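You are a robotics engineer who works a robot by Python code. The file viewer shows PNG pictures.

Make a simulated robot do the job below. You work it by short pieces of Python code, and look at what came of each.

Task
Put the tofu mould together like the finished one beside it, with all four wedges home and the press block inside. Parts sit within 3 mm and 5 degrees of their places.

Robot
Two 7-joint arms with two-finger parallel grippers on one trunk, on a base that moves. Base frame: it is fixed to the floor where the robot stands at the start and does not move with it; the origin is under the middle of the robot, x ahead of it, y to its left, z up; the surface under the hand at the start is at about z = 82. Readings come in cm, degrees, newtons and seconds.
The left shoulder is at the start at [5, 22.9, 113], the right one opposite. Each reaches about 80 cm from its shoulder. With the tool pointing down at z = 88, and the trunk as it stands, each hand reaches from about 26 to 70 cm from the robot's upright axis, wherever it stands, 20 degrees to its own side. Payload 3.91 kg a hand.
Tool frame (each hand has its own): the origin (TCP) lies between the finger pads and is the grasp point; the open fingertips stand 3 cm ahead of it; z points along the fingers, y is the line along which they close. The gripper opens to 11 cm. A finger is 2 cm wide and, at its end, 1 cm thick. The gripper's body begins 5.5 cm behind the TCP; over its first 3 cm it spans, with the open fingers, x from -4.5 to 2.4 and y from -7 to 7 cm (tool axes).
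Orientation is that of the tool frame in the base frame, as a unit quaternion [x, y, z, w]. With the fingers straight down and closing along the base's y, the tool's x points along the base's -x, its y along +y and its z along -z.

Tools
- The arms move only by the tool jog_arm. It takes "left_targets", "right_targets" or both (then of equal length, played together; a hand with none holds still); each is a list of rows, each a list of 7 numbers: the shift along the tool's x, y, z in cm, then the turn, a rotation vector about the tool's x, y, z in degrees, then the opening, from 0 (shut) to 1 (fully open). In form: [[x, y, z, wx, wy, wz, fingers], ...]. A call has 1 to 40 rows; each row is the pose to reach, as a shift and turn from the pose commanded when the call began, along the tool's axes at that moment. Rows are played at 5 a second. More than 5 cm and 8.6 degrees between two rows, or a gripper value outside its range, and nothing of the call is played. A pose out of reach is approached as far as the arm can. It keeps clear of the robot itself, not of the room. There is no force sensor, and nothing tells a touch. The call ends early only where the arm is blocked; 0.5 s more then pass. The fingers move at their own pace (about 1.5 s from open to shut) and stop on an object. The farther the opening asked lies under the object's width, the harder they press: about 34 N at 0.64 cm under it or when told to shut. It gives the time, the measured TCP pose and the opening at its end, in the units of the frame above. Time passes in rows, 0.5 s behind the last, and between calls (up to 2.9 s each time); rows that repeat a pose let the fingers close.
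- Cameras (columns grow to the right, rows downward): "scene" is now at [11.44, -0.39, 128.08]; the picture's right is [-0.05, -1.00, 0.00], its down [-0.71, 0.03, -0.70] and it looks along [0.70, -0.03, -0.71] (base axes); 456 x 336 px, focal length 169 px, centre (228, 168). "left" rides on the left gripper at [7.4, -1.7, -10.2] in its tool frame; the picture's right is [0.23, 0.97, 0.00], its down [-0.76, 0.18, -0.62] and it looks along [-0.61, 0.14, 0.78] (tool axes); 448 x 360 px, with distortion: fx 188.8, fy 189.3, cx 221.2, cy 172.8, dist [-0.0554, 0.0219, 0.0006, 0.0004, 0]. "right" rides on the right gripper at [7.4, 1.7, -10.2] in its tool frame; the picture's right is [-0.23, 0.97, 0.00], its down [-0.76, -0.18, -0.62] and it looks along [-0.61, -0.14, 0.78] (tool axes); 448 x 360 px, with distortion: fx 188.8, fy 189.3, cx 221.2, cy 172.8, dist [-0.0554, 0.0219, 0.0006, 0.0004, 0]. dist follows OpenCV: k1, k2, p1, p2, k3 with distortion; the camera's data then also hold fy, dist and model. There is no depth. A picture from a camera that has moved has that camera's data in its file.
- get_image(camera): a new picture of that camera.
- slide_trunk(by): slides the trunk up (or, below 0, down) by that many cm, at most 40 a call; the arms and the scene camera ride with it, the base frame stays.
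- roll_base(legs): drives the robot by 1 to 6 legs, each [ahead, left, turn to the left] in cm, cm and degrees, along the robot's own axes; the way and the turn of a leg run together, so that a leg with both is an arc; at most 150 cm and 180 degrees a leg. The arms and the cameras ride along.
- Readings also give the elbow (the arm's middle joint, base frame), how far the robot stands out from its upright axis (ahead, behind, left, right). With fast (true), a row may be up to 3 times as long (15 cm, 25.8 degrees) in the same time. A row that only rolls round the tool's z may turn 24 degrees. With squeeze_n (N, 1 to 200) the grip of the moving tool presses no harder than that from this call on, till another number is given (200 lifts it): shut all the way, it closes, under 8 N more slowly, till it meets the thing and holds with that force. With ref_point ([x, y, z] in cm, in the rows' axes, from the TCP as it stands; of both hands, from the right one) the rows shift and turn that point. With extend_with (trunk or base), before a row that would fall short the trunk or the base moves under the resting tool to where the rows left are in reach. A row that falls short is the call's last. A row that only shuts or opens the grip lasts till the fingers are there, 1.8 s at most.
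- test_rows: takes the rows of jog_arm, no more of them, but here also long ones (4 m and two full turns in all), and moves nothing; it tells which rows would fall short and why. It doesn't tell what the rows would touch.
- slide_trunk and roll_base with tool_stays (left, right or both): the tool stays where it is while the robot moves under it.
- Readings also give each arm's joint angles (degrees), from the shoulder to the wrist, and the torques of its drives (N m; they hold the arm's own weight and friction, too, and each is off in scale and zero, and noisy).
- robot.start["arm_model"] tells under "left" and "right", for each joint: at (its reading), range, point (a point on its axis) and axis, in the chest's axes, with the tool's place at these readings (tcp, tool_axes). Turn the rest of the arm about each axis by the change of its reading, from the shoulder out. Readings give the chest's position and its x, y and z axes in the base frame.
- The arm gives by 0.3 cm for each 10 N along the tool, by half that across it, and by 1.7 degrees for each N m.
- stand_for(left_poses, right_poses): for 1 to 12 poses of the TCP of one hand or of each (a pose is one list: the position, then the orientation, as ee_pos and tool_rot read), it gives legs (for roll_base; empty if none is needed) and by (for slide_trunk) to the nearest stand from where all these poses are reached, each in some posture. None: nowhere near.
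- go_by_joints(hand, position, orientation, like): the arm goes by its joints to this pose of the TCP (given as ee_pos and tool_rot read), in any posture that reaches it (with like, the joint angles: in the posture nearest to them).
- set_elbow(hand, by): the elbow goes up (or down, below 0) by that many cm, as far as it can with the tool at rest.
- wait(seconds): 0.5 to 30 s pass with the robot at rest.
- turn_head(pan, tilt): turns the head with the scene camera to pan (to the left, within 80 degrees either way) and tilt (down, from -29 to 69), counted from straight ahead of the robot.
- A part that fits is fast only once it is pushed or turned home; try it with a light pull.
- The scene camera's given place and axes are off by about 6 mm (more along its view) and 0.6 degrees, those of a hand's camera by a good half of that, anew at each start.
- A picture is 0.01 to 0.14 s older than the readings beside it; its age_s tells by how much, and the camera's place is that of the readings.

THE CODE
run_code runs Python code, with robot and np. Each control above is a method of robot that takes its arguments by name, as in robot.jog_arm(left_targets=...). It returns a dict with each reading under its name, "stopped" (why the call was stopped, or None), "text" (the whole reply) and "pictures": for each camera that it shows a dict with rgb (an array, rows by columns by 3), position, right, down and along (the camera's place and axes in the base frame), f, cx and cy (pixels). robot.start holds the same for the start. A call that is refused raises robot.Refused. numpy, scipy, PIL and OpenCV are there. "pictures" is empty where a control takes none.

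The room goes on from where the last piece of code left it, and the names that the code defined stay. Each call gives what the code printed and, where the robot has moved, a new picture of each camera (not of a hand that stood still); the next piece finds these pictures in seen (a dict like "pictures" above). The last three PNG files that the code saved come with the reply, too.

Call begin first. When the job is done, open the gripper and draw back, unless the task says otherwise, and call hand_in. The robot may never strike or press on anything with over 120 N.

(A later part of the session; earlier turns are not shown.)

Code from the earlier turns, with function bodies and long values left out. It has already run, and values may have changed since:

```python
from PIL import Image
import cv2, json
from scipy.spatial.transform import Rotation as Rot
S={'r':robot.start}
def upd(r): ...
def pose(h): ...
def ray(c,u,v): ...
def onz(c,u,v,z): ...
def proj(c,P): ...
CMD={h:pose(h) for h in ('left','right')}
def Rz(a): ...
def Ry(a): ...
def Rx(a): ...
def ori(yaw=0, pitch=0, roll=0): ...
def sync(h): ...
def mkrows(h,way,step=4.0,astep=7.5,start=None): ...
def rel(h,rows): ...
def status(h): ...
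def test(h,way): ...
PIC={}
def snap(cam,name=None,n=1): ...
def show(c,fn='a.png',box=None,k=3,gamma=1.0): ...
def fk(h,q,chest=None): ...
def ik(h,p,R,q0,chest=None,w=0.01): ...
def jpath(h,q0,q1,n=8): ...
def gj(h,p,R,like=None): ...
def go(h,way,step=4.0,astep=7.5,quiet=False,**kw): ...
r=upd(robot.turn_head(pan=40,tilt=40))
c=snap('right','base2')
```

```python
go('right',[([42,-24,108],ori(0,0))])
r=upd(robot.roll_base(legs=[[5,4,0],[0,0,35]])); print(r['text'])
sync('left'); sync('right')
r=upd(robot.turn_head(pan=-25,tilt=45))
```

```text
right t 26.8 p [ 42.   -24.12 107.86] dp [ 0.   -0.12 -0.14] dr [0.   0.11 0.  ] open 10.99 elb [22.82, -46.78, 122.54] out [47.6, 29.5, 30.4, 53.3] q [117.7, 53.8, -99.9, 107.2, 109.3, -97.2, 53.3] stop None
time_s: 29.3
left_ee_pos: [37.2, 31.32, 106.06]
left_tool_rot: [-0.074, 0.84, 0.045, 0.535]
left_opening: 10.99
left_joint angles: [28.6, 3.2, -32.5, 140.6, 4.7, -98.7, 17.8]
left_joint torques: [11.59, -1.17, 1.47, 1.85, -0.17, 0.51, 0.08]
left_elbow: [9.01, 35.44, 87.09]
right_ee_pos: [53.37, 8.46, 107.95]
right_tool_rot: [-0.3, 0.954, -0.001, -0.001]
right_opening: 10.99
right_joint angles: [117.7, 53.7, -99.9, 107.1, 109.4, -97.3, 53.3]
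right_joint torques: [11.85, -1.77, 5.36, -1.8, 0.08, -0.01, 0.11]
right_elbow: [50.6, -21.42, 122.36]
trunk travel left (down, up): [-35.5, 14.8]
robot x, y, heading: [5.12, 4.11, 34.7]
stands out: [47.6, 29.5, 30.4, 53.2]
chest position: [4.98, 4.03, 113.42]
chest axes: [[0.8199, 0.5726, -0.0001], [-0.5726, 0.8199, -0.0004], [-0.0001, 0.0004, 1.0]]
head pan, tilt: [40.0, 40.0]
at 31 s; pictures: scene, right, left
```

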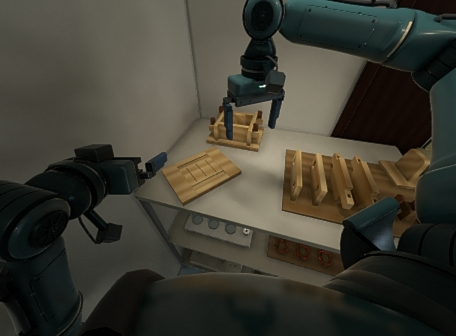

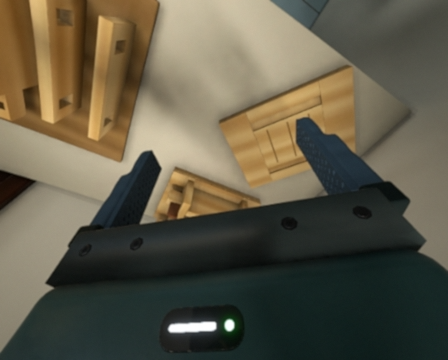

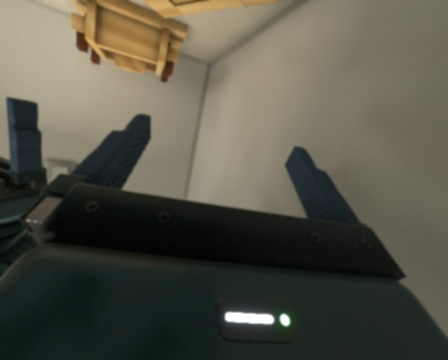

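```python
def snap(cam,name=None,n=1):
    g=robot.get_image(camera=cam); c=dict(g['pictures'][cam])
    if n>1:
        a=c['rgb'].astype(float)
        for i in range(n-1): a+=robot.get_image(camera=cam)['pictures'][cam]['rgb']
        c['rgb']=(a/n).round().astype(np.uint8)
    if cam!='scene':
        c['meas']=pose(cam); c['cmd']=CMD[cam]; c['q']=S['r'][cam+'_joint angles']
    c['cam']=cam
    if name: PIC[name]=c
    return c
go('left',[([34,27,100],ori(5,62))])
go('right',[([68,12,104],ori(10,10))])
c=snap('right','fm1',3); show(c,'a.png',box=(90,0,370,220),k=4)
go('right',[([76,14,103],ori(10,8))])
c=snap('right','fm2',3); show(c,'b.png',box=(90,0,370,220),k=4)
```

```text
left t 31.8 p [ 35.42  28.69 102.57] dp [1.42 1.69 2.57] dr [-0.05 -1.11  2.3 ] open 10.99 elb [5.42, 34.33, 85.24] out [46.8, 29.5, 31.9, 53.3] q [21.2, 5.7, -37.6, 143.9, 1.9, -95.4, 18.6] stop None
time_s: 31.8
left_ee_pos: [35.42, 28.69, 102.57]
left_tool_rot: [-0.055, 0.85, 0.032, 0.522]
left_opening: 10.99
left_joint angles: [21.2, 5.7, -37.6, 143.9, 1.9, -95.4, 18.6]
left_joint torques: [10.83, -1.15, 1.49, 2.12, -0.08, 0.52, 0.05]
left_elbow: [5.42, 34.33, 85.24]
left hand out of reach, approached as far as the arm can: row 2 (row 2: joint 4 at its end (1 is at the shoulder); short by 0.6 cm and 0.0 degrees)
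right_ee_pos: [53.38, 8.43, 107.94]
right_tool_rot: [-0.3, 0.954, 0.001, -0.001]
right_opening: 10.99
right_joint angles: [117.7, 53.7, -99.9, 107.2, 109.4, -97.3, 53.3]
right_joint torques: [11.87, -2.16, 4.82, -1.77, 0.1, -0.08, 0.09]
right_elbow: [50.77, -21.05, 122.59]
left joints allow a turn about the tool's z of: [330.0, -20.0]
trunk travel left (down, up): [-35.5, 14.8]
robot x, y, heading: [5.12, 4.11, 34.7]
stands out: [46.8, 29.5, 31.9, 53.3]
chest position: [5.0, 4.0, 113.43]
chest axes: [[0.8198, 0.5726, 0.0], [-0.5726, 0.8198, 0.0001], [0.0001, 0.0, 1.0]]
head pan, tilt: [-25.0, 44.9]
Traceback (most recent call last):
  File "code13", line 13, in <module>
    go('left',[([34,27,100],ori(5,62))])
    ~~^^^^^^^^^^^^^^^^^^^^^^^^^^^^^^^^^^
  File "code8", line 14, in go
    status(h); print(r['text']); sync(h); raise RuntimeError('stopped or short: '+str(r['stopped']))
                                          ^^^^^^^^^^^^^^^^^^^^^^^^^^^^^^^^^^^^^^^^^^^^^^^^^^^^^^^^^^
RuntimeError: stopped or short: None
at 32 s; pictures: scene, left
```

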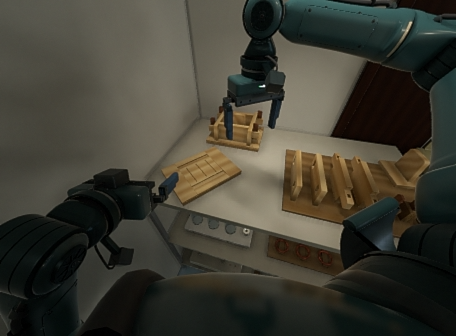

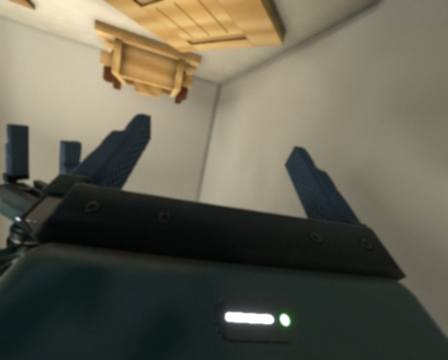

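```python
go('left',[([36,28,97],ori(5,60))])
go('left',[([34,27,91],ori(0,55))])
go('right',[([68,12,104],ori(10,10))])
c=snap('right','fm1',3); show(c,'a.png',box=(90,0,370,220),k=4)
go('right',[([76,14,103],ori(10,8))])
c=snap('right','fm2',3); show(c,'b.png',box=(90,0,370,220),k=4)
```

```text
left t 32.7 p [36.02 28.12 96.85] dp [ 0.02  0.12 -0.15] dr [ 0.09  0.04 -0.58] open 10.99 elb [0.57, 34.47, 84.0] out [46.8, 29.5, 34.4, 53.3] q [14.1, 10.4, -39.4, 140.0, 2.5, -85.3, 17.7] stop None
left t 33.5 p [33.93 27.01 90.87] dp [-0.07  0.01 -0.13] dr [ 0.06 -0.28 -0.61] open 10.99 elb [-4.6, 35.05, 83.8] out [46.8, 29.5, 38.0, 53.3] q [6.2, 17.5, -40.4, 138.8, 5.9, -76.8, 15.6] stop None
right t 34.7 p [ 67.89  11.81 103.87] dp [-0.11 -0.19 -0.13] dr [-0.09  0.32 -0.1 ] open 10.99 elb [51.84, -16.22, 120.86] out [60.0, 29.5, 37.9, 50.2] q [109.6, 44.9, -104.1, 80.5, 95.2, -87.3, 59.2] stop None
right t 35.8 p [ 75.98  13.81 102.97] dp [-0.02 -0.19 -0.03] dr [ 0.08  0.41 -0.1 ] open 10.99 elb [52.5, -8.19, 119.44] out [67.8, 29.5, 37.9, 43.3] q [103.8, 30.7, -104.0, 46.1, 98.4, -87.2, 39.4] stop None
at 36 s; pictures: scene, right, left, a.png, b.png
```

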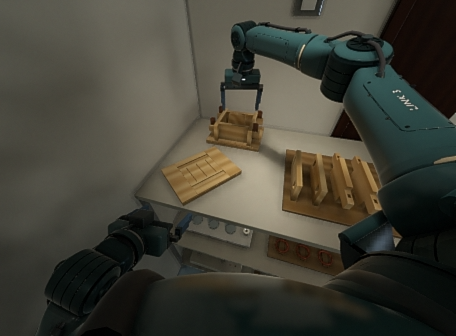

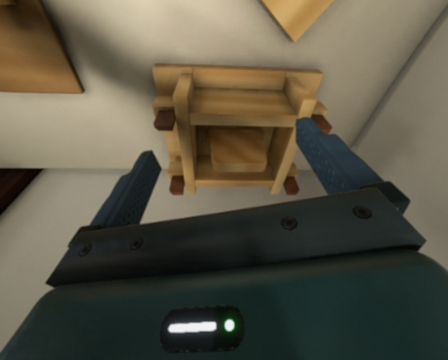

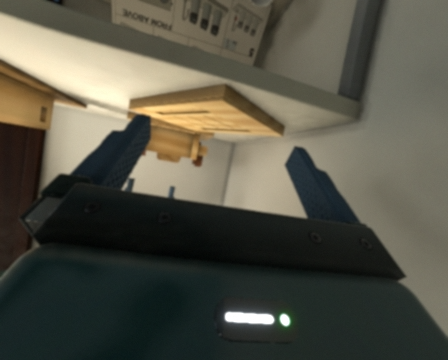

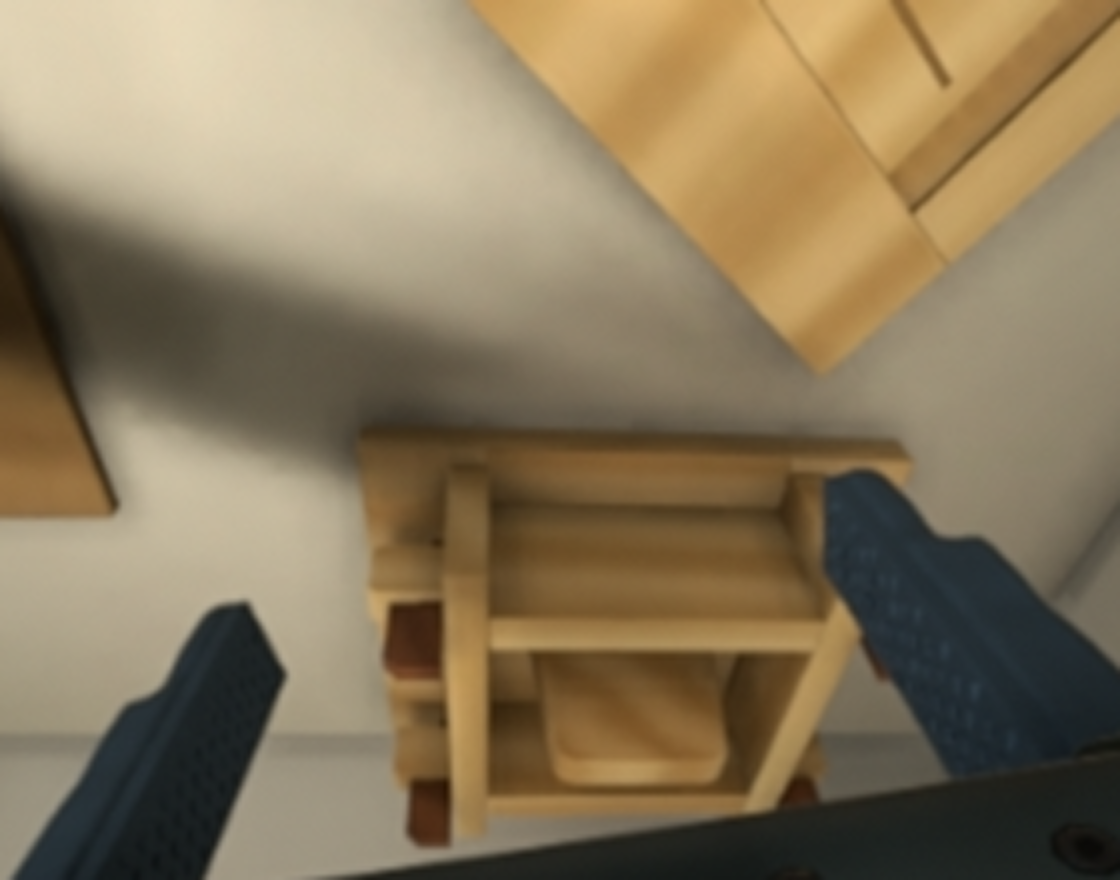

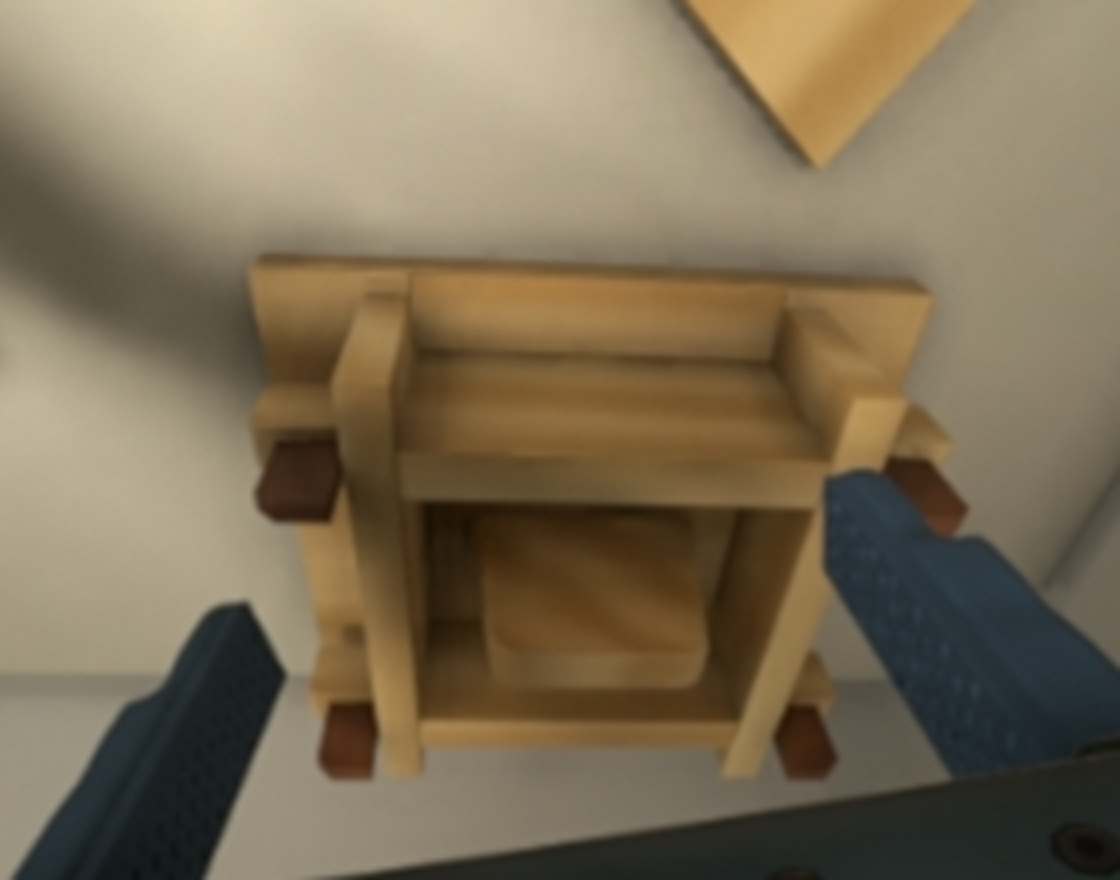

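```python
test('right',[([82,12,103],ori(15,12))])
go('right',[([81,12,103],ori(15,12))])
c=snap('right','fm3',3); show(c,'a.png',box=(90,0,370,220),k=4)
go('right',[([78,0,101],ori(60,25))])
c=snap('right','fm4',3); show(c,'b.png',box=(90,0,370,220),k=4)
go('right',[([70,7,102],ori(10,30)),([70,8,96],ori(5,45))])
c=snap('right','fm5',3); show(c,'c.png',box=(90,0,370,220),k=4)
```

```text
every row is in reach
right t 36.6 p [ 80.96  11.81 103.06] dp [-0.04 -0.19  0.06] dr [0.01 0.19 0.03] open 10.99 elb [52.46, -5.74, 118.67] out [70.3, 29.5, 37.9, 43.9] q [101.1, 26.8, -102.1, 30.1, 96.6, -84.2, 22.7] stop None
right t 38.3 p [ 77.94  -0.06 101.02] dp [-0.06 -0.06  0.02] dr [0.04 0.07 0.13] open 10.99 elb [50.27, -25.33, 115.81] out [62.1, 29.5, 37.9, 55.8] q [100.1, 63.9, -95.9, 70.8, 101.2, -70.7, -19.5] stop None
right t 40.8 p [70.    8.01 95.93] dp [ 0.    0.01 -0.07] dr [-0.04 -0.07  0.19] open 10.99 elb [51.22, -22.18, 115.85] out [61.2, 29.5, 38.0, 54.9] q [100.0, 57.5, -110.3, 107.6, 45.1, -73.0, 91.4] stop None
at 41 s; pictures: scene, right, a.png, b.png, c.png
```

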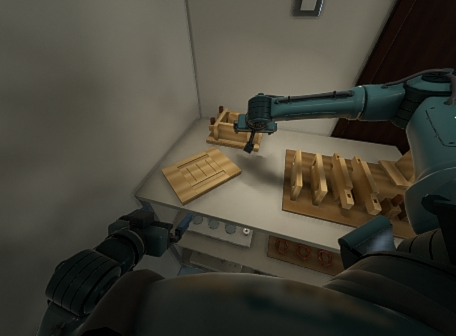

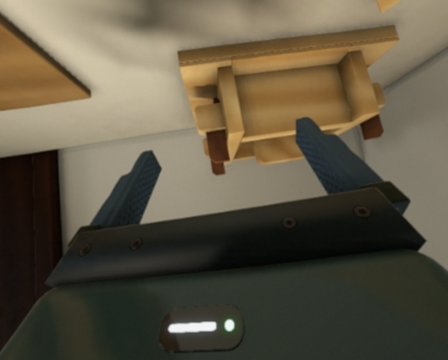

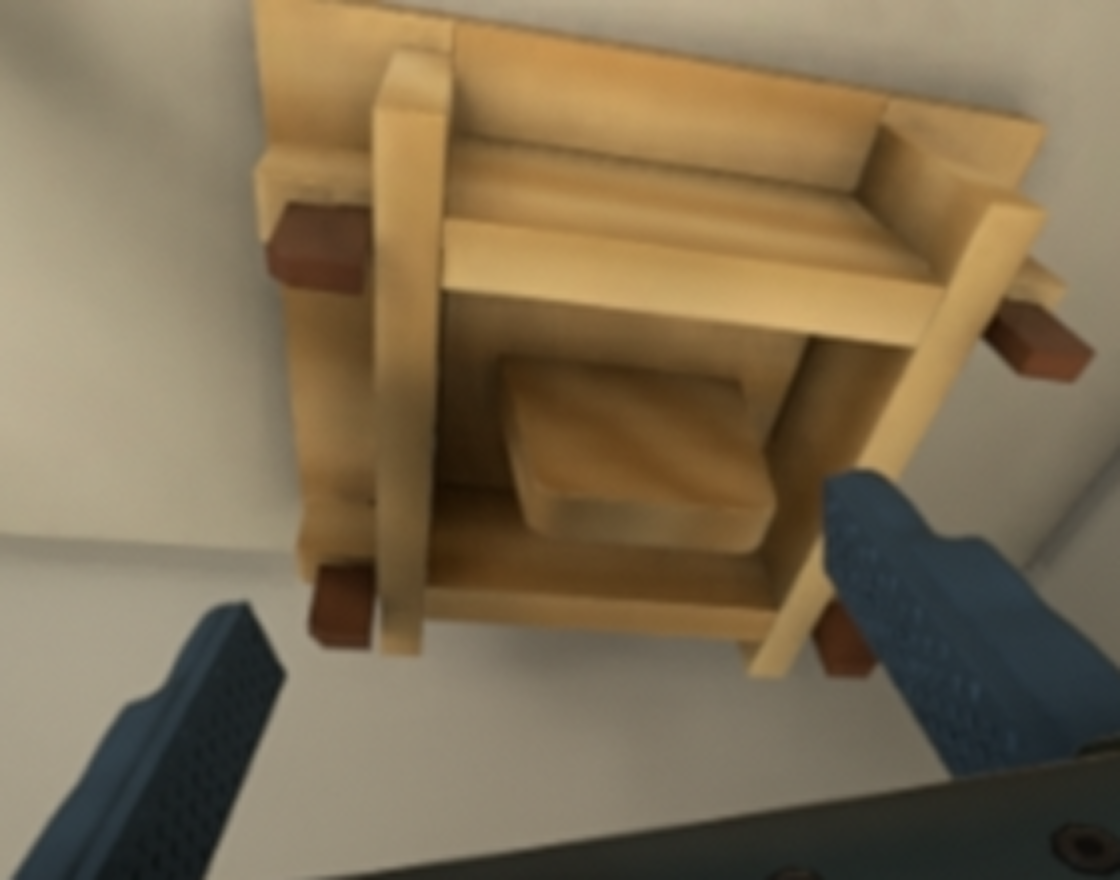

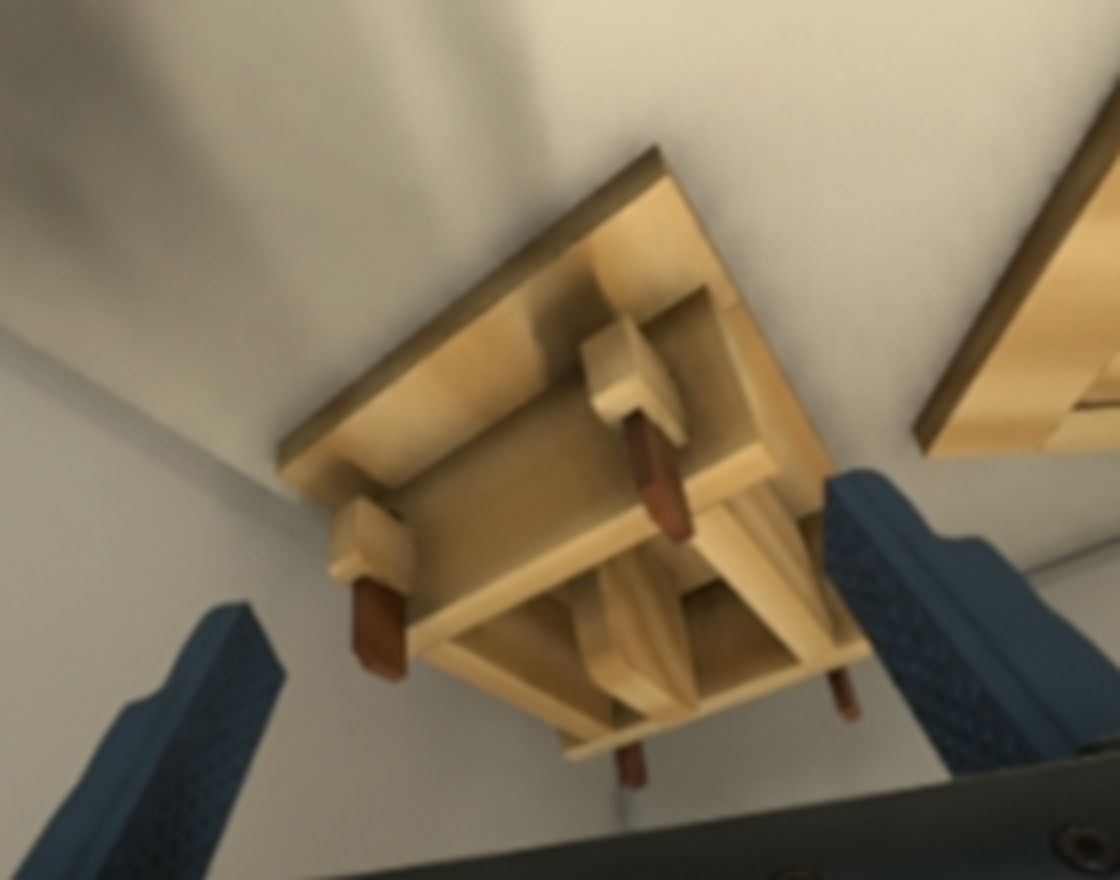

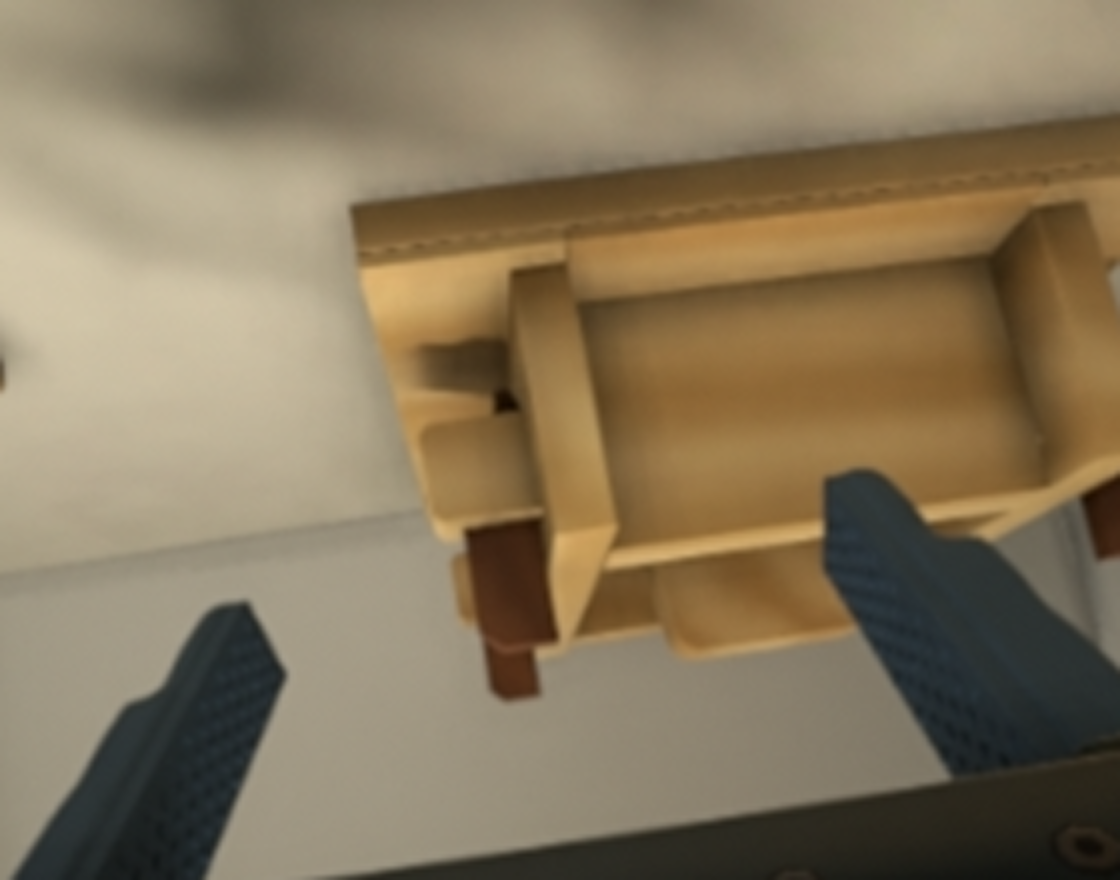

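```python
go('right',[([72,7,94],ori(5,60))])
c=snap('right','fm6',3); show(c,'a.png',box=(130,0,330,140),k=6)
go('right',[([66,10,102],ori(20,30)),([55,21,97],ori(46,0))])
c=snap('right','b1',3); show(c,'b.png',box=(0,0,448,240),k=3)
go('right',[([57,22,92],ori(56,0))])
c=snap('right','b2',3); show(c,'c.png',box=(0,0,448,240),k=3)
```

```text
right t 41.5 p [72.04  6.84 93.95] dp [ 0.04 -0.16 -0.05] dr [ 0.11 -0.05  0.09] open 10.99 elb [51.61, -22.47, 114.05] out [62.5, 29.5, 38.0, 55.3] q [93.7, 58.2, -113.5, 108.5, 21.5, -72.3, 103.4] stop None
right t 44.2 p [54.86 20.95 97.01] dp [-0.14 -0.05  0.01] dr [-0.39  0.33  0.05] open 10.99 elb [52.7, -9.1, 118.49] out [55.4, 29.5, 37.9, 44.6] q [101.8, 32.4, -102.4, 88.7, 100.4, -84.6, 43.5] stop None
right t 44.9 p [56.76 21.81 92.14] dp [-0.24 -0.19  0.14] dr [0.2  0.11 0.21] open 10.99 elb [53.08, -7.62, 115.52] out [57.4, 29.5, 37.9, 43.8] q [95.8, 30.5, -103.1, 83.1, 96.4, -80.4, 30.4] stop None
at 45 s; pictures: scene, right, a.png, b.png, c.png
```

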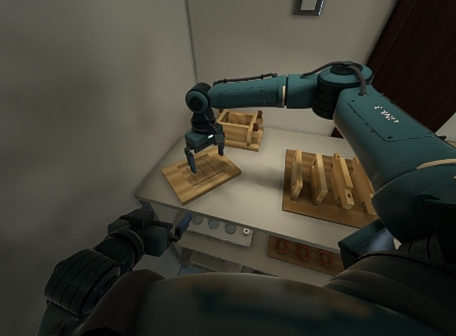

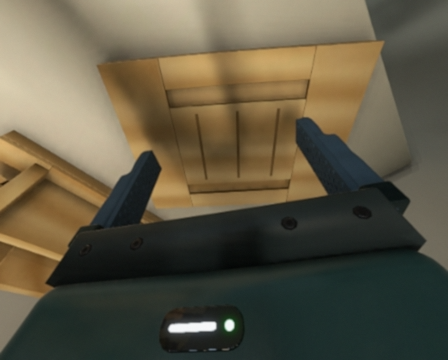

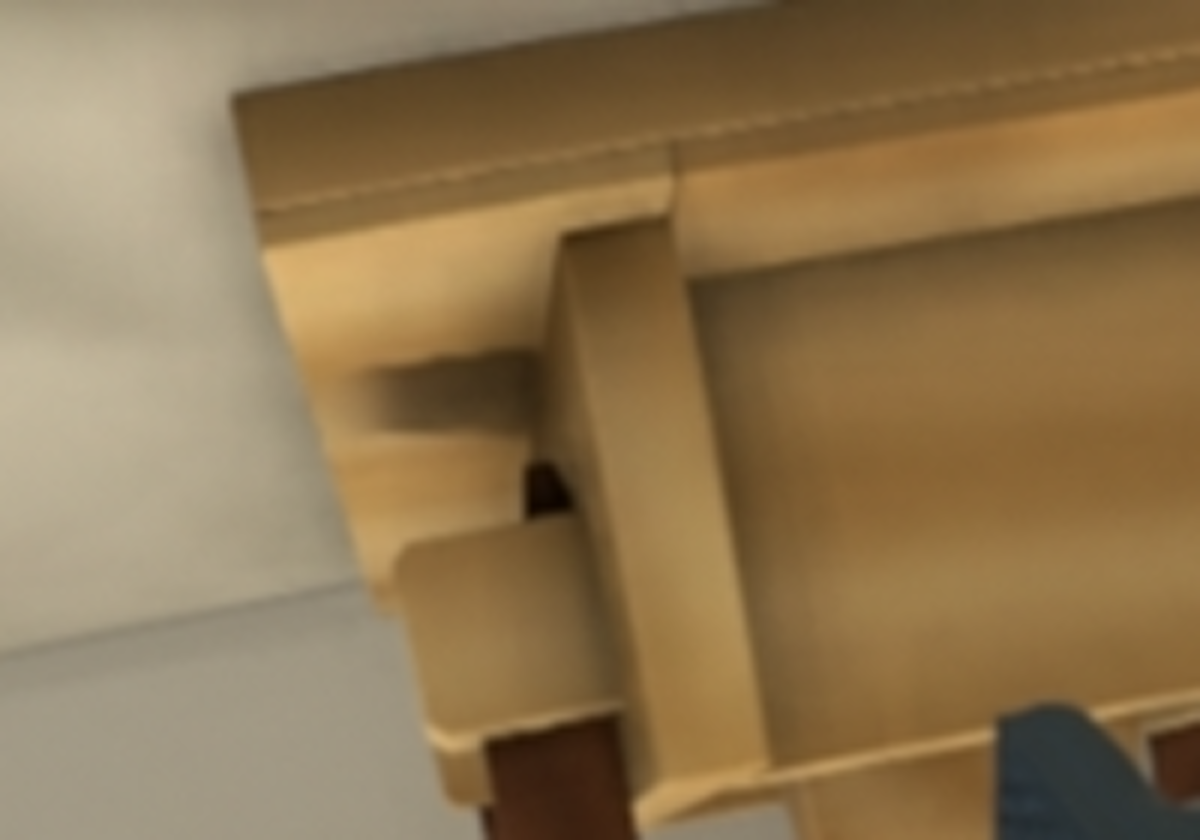

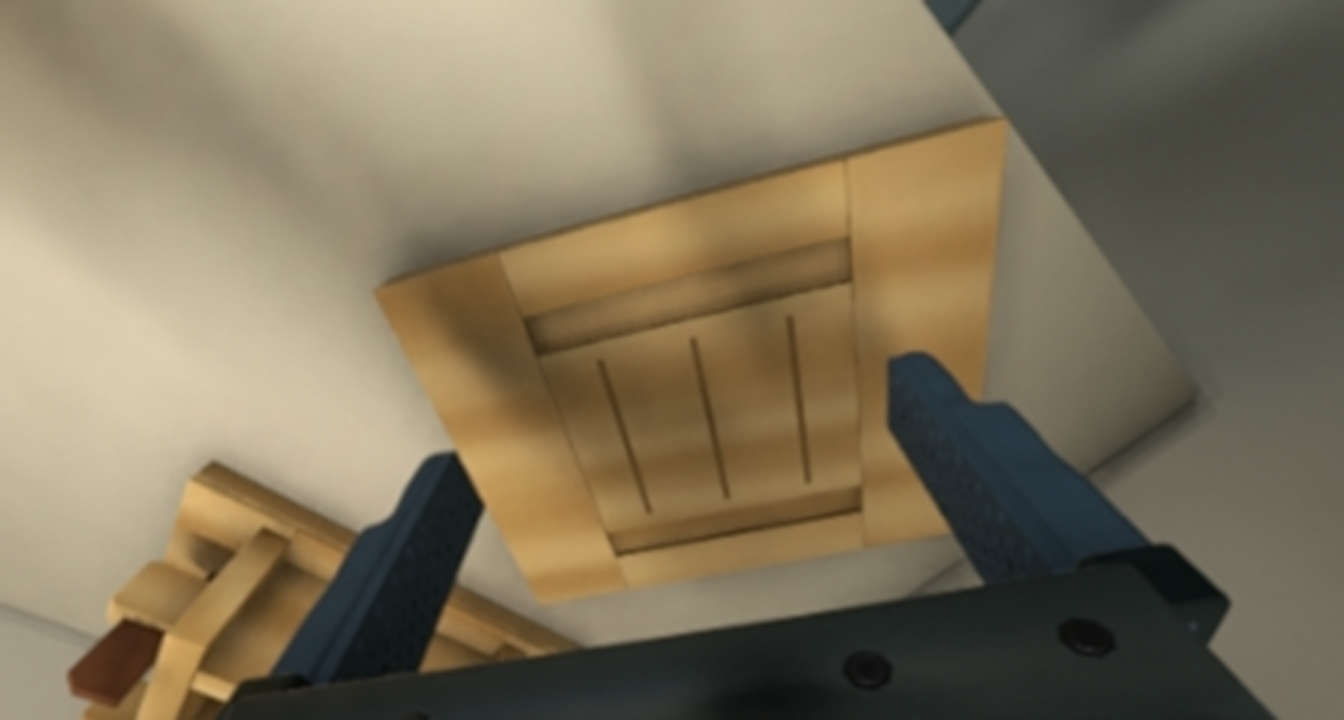

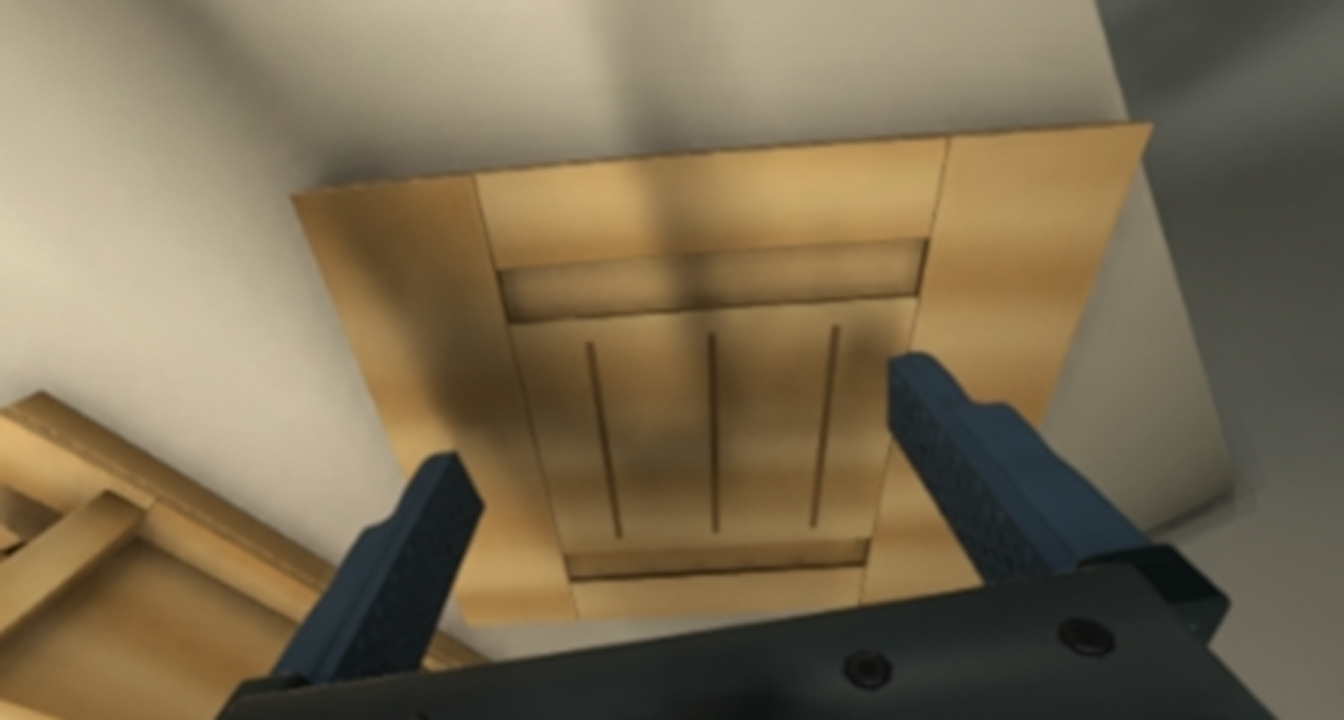

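```python
views=[('b3',[58,22,95],ori(95,0)),('b4',[59,22,96],ori(136,0)),('b5',[57,23,95],ori(150,-12)),('b6',[54,20,95],ori(70,10,-15)),('b7',[53,24,95],ori(10,0)),('b8',[55,25,96],ori(-44,0)),('b9',[54,23,93],ori(-20,12,10)),('b10',[52,18,91],ori(50,25))]
for n,p,R in views:
    go('right',[(p,R)],astep=7.5)
    go('right',[(p,R)],quiet=True)
    snap('right',n,2)
def sheet(names,fn='a.png',k=1.5,cols=2,rows=(0,240)):
    ims=[cv2.resize(PIC[n]['rgb'][rows[0]:rows[1]],None,fx=k,fy=k,interpolation=cv2.INTER_CUBIC) for n in names]
    while len(ims)%cols: ims.append(ims[0]*0)
    Image.fromarray(np.vstack([np.hstack(ims[i:i+cols]) for i in range(0,len(ims),cols)])).save(fn)
sheet([v[0] for v in views])
MOUNT={'right':np.array([7.4,1.7,-10.2]),'left':np.array([7.4,-1.7,-10.2])}
for n,c in PIC.items():
    if 'meas' in c:
        Rc=Rot.from_matrix(np.array([c['right'],c['down'],c['along']]).T)
        pm,Rm=c['meas']; pc,Rcm=c['cmd']
        print(n,Rm.inv().apply(c['position']-pm),(Rm.inv()*Rc).as_rotvec(degrees=True),'|',Rcm.inv().apply(c['position']-pc),(Rcm.inv()*Rc).as_rotvec(degrees=True))
```

```text
right t 46.6 p [57.93 21.86 94.9 ] dp [-0.07 -0.14 -0.1 ] dr [0.23 0.25 0.11] open 10.99 elb [52.95, -7.76, 116.7] out [60.1, 29.5, 38.0, 43.8] q [96.9, 30.8, -100.1, 80.8, 97.2, -84.4, -11.1] stop None
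right t 49.0 p [58.92 21.9  95.97] dp [-0.08 -0.1  -0.03] dr [-0.   -0.   -0.05] open 10.99 elb [52.77, -7.65, 116.61] out [61.5, 29.5, 38.0, 43.6] q [97.2, 30.4, -98.6, 78.4, 97.1, -86.3, -53.8] stop None
right t 50.4 p [56.84 22.84 94.99] dp [-0.16 -0.16 -0.01] dr [ 0.09 -0.15 -0.07] open 10.99 elb [52.26, -4.82, 117.84] out [60.1, 29.5, 38.0, 41.1] q [99.5, 25.0, -104.1, 83.5, 89.4, -87.5, -57.4] stop None
right t 53.5 p [53.96 19.87 95.01] dp [-0.04 -0.13  0.01] dr [ 0.15 -0.15 -0.29] open 10.99 elb [53.07, -10.81, 117.25] out [54.1, 29.5, 38.0, 46.0] q [99.0, 36.3, -102.0, 105.9, 76.9, -82.1, 37.6] stop None
right t 56.1 p [52.86 23.89 95.1 ] dp [-0.14 -0.11  0.1 ] dr [ 0.09  0.24 -0.13] open 10.99 elb [52.88, -5.86, 115.54] out [55.4, 29.5, 38.1, 42.0] q [94.2, 27.8, -95.5, 86.5, 94.0, -86.6, 83.5] stop None
right t 58.4 p [54.88 24.91 95.96] dp [-0.12 -0.09 -0.04] dr [ 0.09  0.21 -0.05] open 10.99 elb [52.08, -4.84, 116.35] out [59.9, 29.5, 37.9, 41.1] q [96.3, 25.7, -96.9, 80.1, 96.6, -86.8, 133.0] stop None
right t 60.1 p [53.85 22.81 92.9 ] dp [-0.15 -0.19 -0.1 ] dr [-0.05  0.07  0.25] open 10.99 elb [52.65, -8.17, 116.44] out [57.2, 29.5, 38.1, 43.9] q [96.5, 31.6, -102.9, 99.1, 78.4, -77.8, 123.3] stop None
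right t 62.8 p [51.95 17.94 90.99] dp [-0.05 -0.06 -0.01] dr [-0.08 -0.04  0.17] open 10.99 elb [52.86, -16.5, 116.45] out [50.1, 29.5, 37.9, 50.9] q [99.7, 46.6, -111.7, 118.8, 65.4, -61.6, 64.9] stop None
fm1 [  7.49   1.75 -10.1 ] [-27.52 -34.61  98.81] | [  7.59   1.61 -10.04] [-27.17 -34.44  98.93]
fm2 [  7.52   1.76 -10.05] [-27.44 -34.68  98.83] | [  7.5    1.57 -10.08] [-27.16 -34.33  99.05]
fm3 [  7.43   1.94 -10.22] [-27.36 -34.52  98.79] | [  7.48   1.76 -10.32] [-27.25 -34.33  98.83]
fm4 [  7.44   1.86 -10.32] [-27.4  -34.71  98.73] | [  7.51   1.85 -10.38] [-27.51 -34.58  98.69]
fm5 [  7.4    1.67 -10.31] [-27.35 -34.54  98.87] | [  7.47   1.64 -10.26] [-27.53 -34.45  98.74]
fm6 [  7.42   1.82 -10.41] [-27.45 -34.52  98.83] | [  7.46   1.64 -10.36] [-27.58 -34.47  98.91]
b1 [  7.5    1.73 -10.07] [-27.57 -34.58  98.68] | [  7.54   1.79 -10.15] [-27.11 -34.22  98.7 ]
b2 [  7.33   1.84 -10.06] [-27.3  -34.49  98.87] | [  7.65   1.88 -10.19] [-27.58 -34.33  98.73]
b3 [  7.43   1.92 -10.31] [-27.54 -34.47  98.68] | [  7.53   2.02 -10.19] [-27.68 -34.46  98.67]
b4 [  7.41   1.79 -10.15] [-27.44 -34.59  98.54] | [  7.41   1.95 -10.13] [-27.4  -34.64  98.68]
b5 [  7.21   1.48 -10.09] [-27.35 -34.28  98.65] | [  7.14   1.74 -10.1 ] [-27.26 -34.45  98.8 ]
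b6 [  7.38   1.84 -10.12] [-27.43 -34.67  98.84] | [  7.51   1.9  -10.16] [-27.31 -34.78  98.82]
b7 [  7.33   1.7  -10.12] [-27.46 -34.61  98.9 ] | [  7.48   1.61 -10.24] [-27.36 -34.34  99.  ]
b8 [  7.39   1.71 -10.16] [-27.51 -34.42  98.85] | [  7.41   1.58 -10.13] [-27.24 -34.44  98.75]
b9 [  7.46   1.74 -10.17] [-27.35 -34.49  98.9 ] | [  7.55   1.5  -10.16] [-27.28 -34.42  98.77]
b10 [  7.58   1.73 -10.12] [-27.21 -34.42  98.8 ] | [  7.67   1.65 -10.14] [-27.36 -34.46  98.72]
at 63 s; pictures: scene, right, a.png
```

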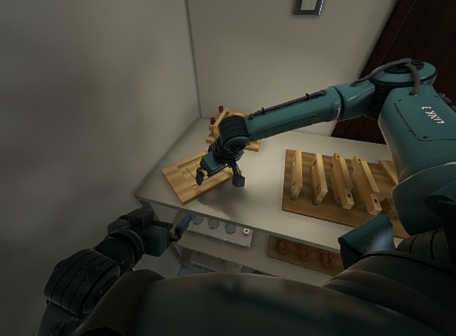

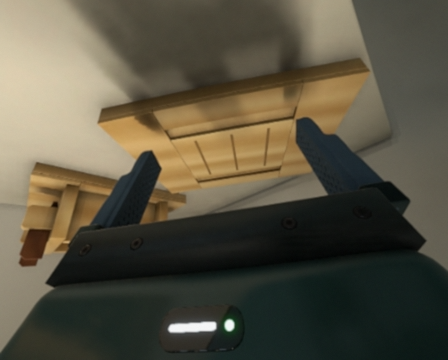

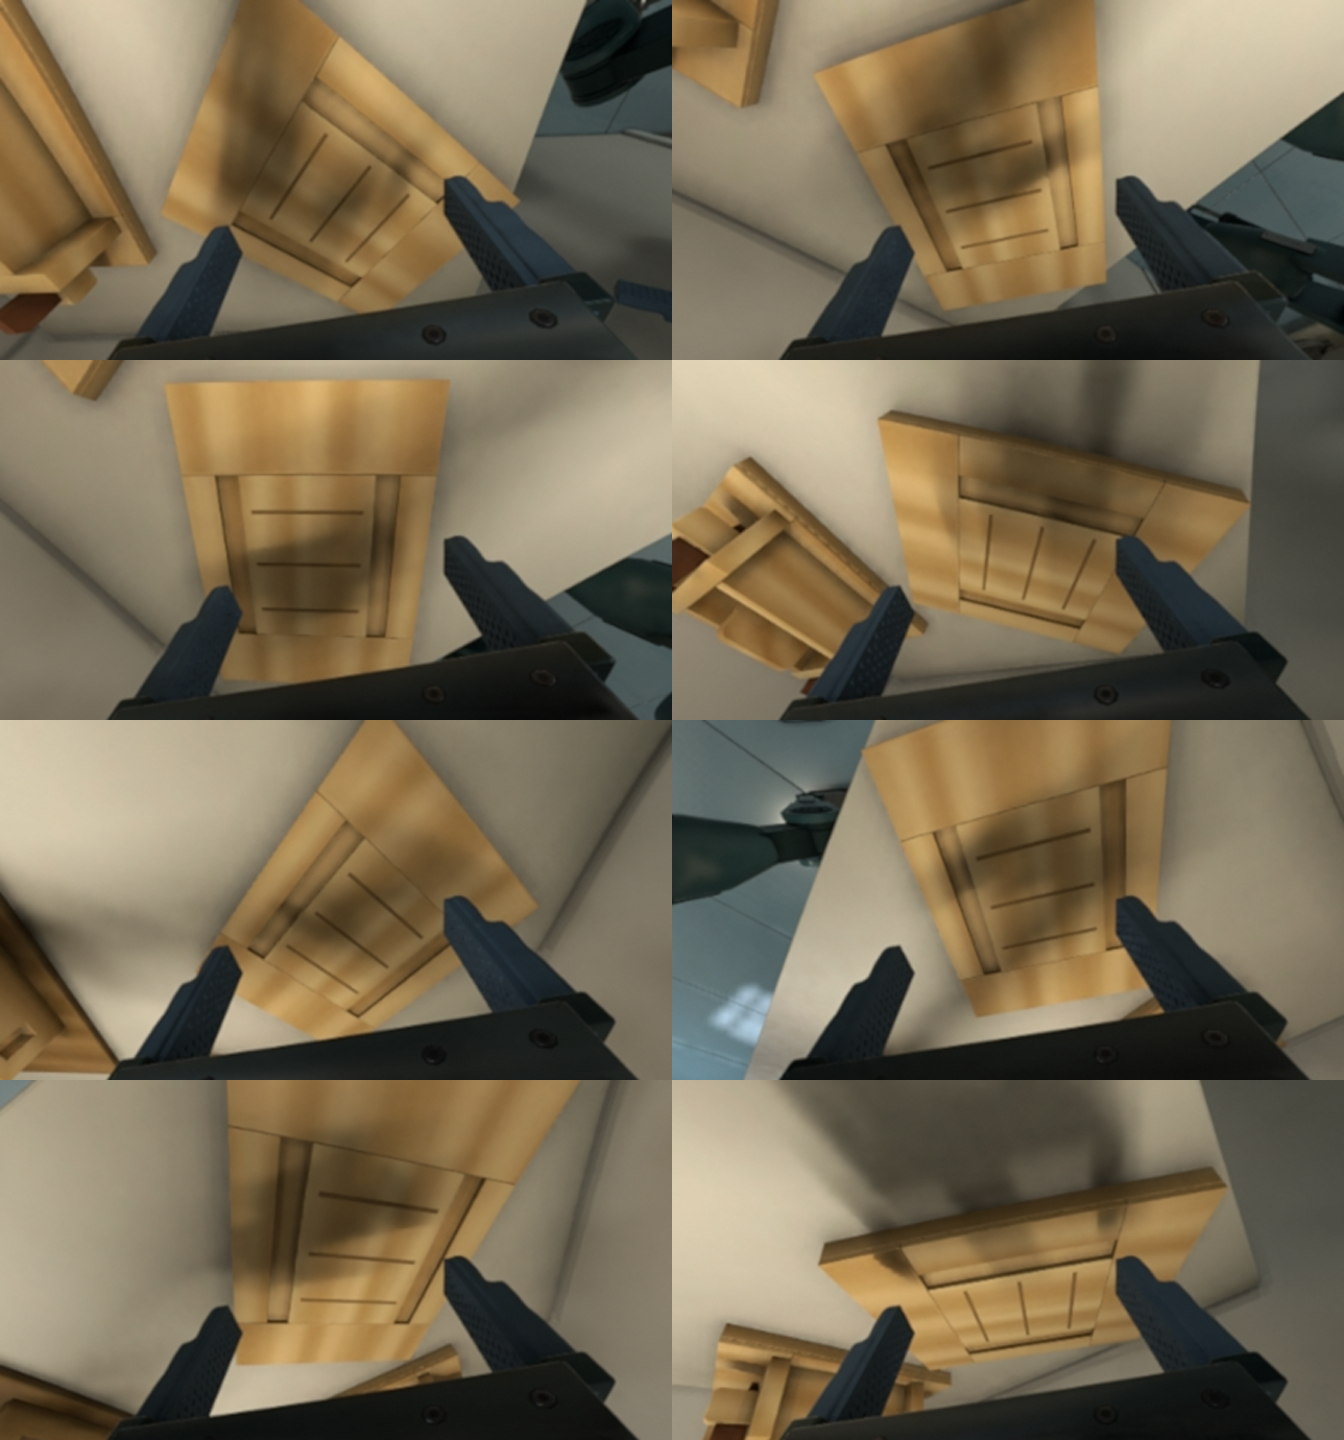

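```python
go('right',[([54,14,102],ori(40,10))])
views=[('k1',[58,-8,102],ori(0,0)),('k2',[60,-20,102],ori(0,-8)),('k3',[62,-28,102],ori(0,-5)),('k4',[62,-24,103],ori(60,0)),('k5',[62,-14,102],ori(90,0)),('k6',[60,-14,103],ori(-50,0)),('k7',[60,-4,100],ori(-80,15)),('k8',[56,-16,100],ori(0,20))]
for n,p,R in views:
    go('right',[(p,R)],astep=7.5)
    go('right',[(p,R)],quiet=True)
    snap('right',n,2)
sheet([v[0] for v in views])
```

```text
right t 64.2 p [ 53.82  14.04 102.1 ] dp [-0.18  0.04  0.1 ] dr [ 0.25  0.09 -0.2 ] open 10.99 elb [51.34, -18.48, 121.79] out [49.2, 29.5, 38.0, 51.6] q [113.1, 48.7, -105.3, 110.4, 96.8, -80.9, 55.3] stop None
right t 65.8 p [ 58.02  -8.22 101.98] dp [ 0.02 -0.22 -0.02] dr [ 0.23  0.23 -0.11] open 10.99 elb [43.79, -34.27, 115.47] out [43.1, 29.5, 38.0, 59.7] q [118.1, 84.0, -105.9, 113.8, 98.0, -99.7, 65.1] stop None
right t 67.3 p [ 60.07 -20.32 102.08] dp [ 0.07 -0.32  0.08] dr [0.12 0.15 0.11] open 10.99 elb [39.79, -37.71, 112.56] out [43.1, 29.5, 38.0, 59.1] q [117.7, 95.1, -102.0, 100.7, 96.5, -111.8, 42.6] stop None
right t 68.6 p [ 61.8  -28.25 102.14] dp [-0.2  -0.25  0.14] dr [0.12 0.39 0.22] open 10.99 elb [37.57, -38.82, 111.24] out [43.1, 29.5, 38.0, 65.7] q [123.9, 100.9, -103.7, 92.3, 87.2, -114.6, 27.0] stop None
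right t 71.2 p [ 61.99 -24.27 102.87] dp [-0.01 -0.27 -0.13] dr [-0.31  0.08  0.26] open 10.99 elb [37.82, -38.69, 111.24] out [43.1, 29.5, 37.9, 62.5] q [122.3, 99.5, -101.5, 99.6, 88.2, -111.1, -25.0] stop None
right t 72.9 p [ 61.89 -13.94 101.95] dp [-0.11  0.06 -0.05] dr [-0.08  0.08 -0.16] open 10.99 elb [42.3, -35.43, 114.36] out [43.1, 29.5, 37.9, 59.4] q [117.1, 88.2, -103.7, 104.8, 94.3, -102.9, -38.0] stop None
right t 77.4 p [ 59.84 -14.1  103.01] dp [-0.16 -0.1   0.01] dr [-0.06  0.15 -0.31] open 10.99 elb [41.48, -36.54, 113.87] out [43.1, 29.5, 37.9, 59.5] q [109.2, 90.3, -93.0, 108.9, 95.4, -105.4, 104.5] stop None
right t 79.1 p [59.98 -4.05 99.91] dp [-0.02 -0.05 -0.09] dr [-0.34 -0.05 -0.18] open 10.99 elb [49.23, -27.48, 116.17] out [48.7, 29.5, 37.9, 57.3] q [102.6, 68.0, -96.4, 107.7, 89.4, -107.5, 153.5] stop None
right t 82.0 p [ 55.92 -15.96  99.94] dp [-0.08  0.04 -0.06] dr [-0.11  0.08 -0.02] open 10.99 elb [33.91, -40.65, 110.7] out [43.1, 29.5, 37.9, 59.1] q [109.2, 107.7, -95.3, 133.4, 77.3, -93.5, 59.0] stop None
at 82 s; pictures: scene, right, a.png
```

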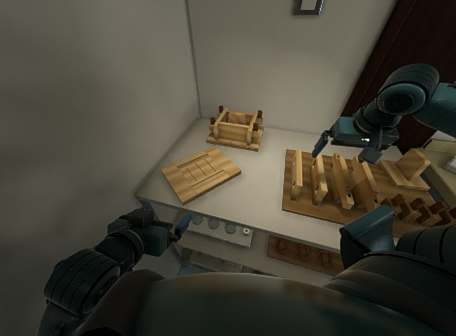

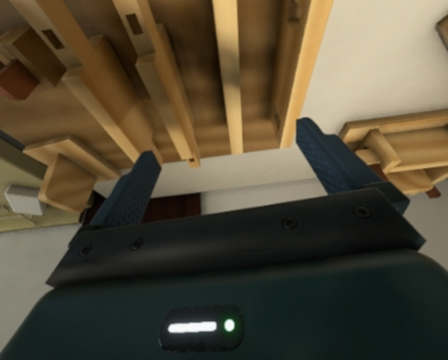

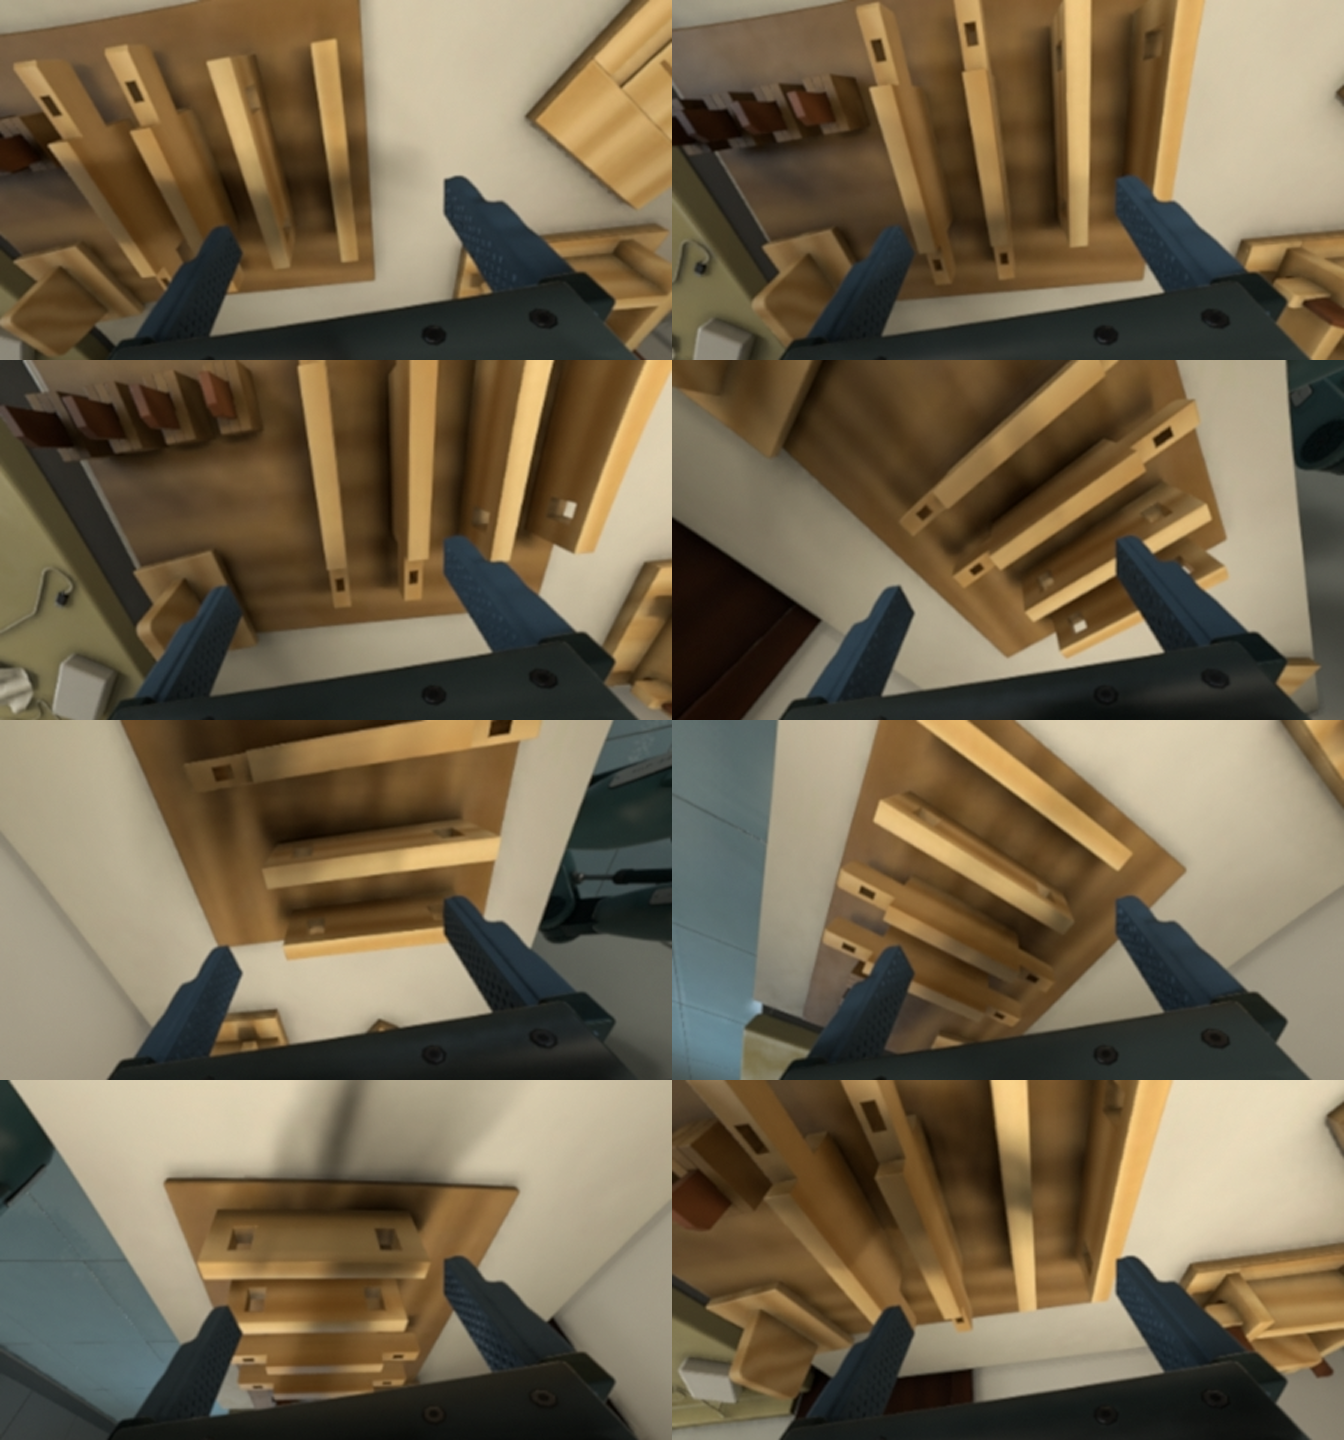

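```python
r=upd(robot.slide_trunk(by=7,tool_stays='both')); status('left'); status('right'); print(r['chest position'])
test('right',[([56,-30,104],ori(0,5)),([57,-41,102],ori(0,0)),([55,-41,102],ori(-60,0)),([66,-45,104],ori(0,0))])
test('right',[([56,-30,104],ori(0,5)),([53,-48,94],ori(-5,0)),([53,-48,94],ori(85,0)),([53,-48,94],ori(175,0))])
```

```text
left t 84.0 p [33.98 27.14 90.9 ] dp [-0.02  0.14 -0.1 ] dr [ 0.11 -0.28 -0.46] open 10.99 elb [-8.55, 34.55, 90.82] out [43.2, 29.5, 39.6, 59.1] q [-0.8, 21.0, -41.6, 130.8, 2.2, -61.5, 15.9] stop None
right t 84.0 p [ 55.97 -15.88  99.85] dp [-0.03  0.12 -0.15] dr [-0.11  0.08 -0.02] open 10.99 elb [32.96, -41.24, 117.74] out [43.2, 29.5, 39.6, 59.1] q [103.0, 109.2, -105.9, 134.0, 67.0, -80.8, 61.7] stop None
[5.1, 3.92, 120.31]
every row is in reach
right hand would fall short: row 8 (row 8: joint 7 at its end (1 is at the shoulder); short by 0.2 cm and 8.0 degrees; another posture of the arm reaches the last pose; with extend_with the robot looks for a place from which the rows are in reach)
at 84 s; pictures: scene
```

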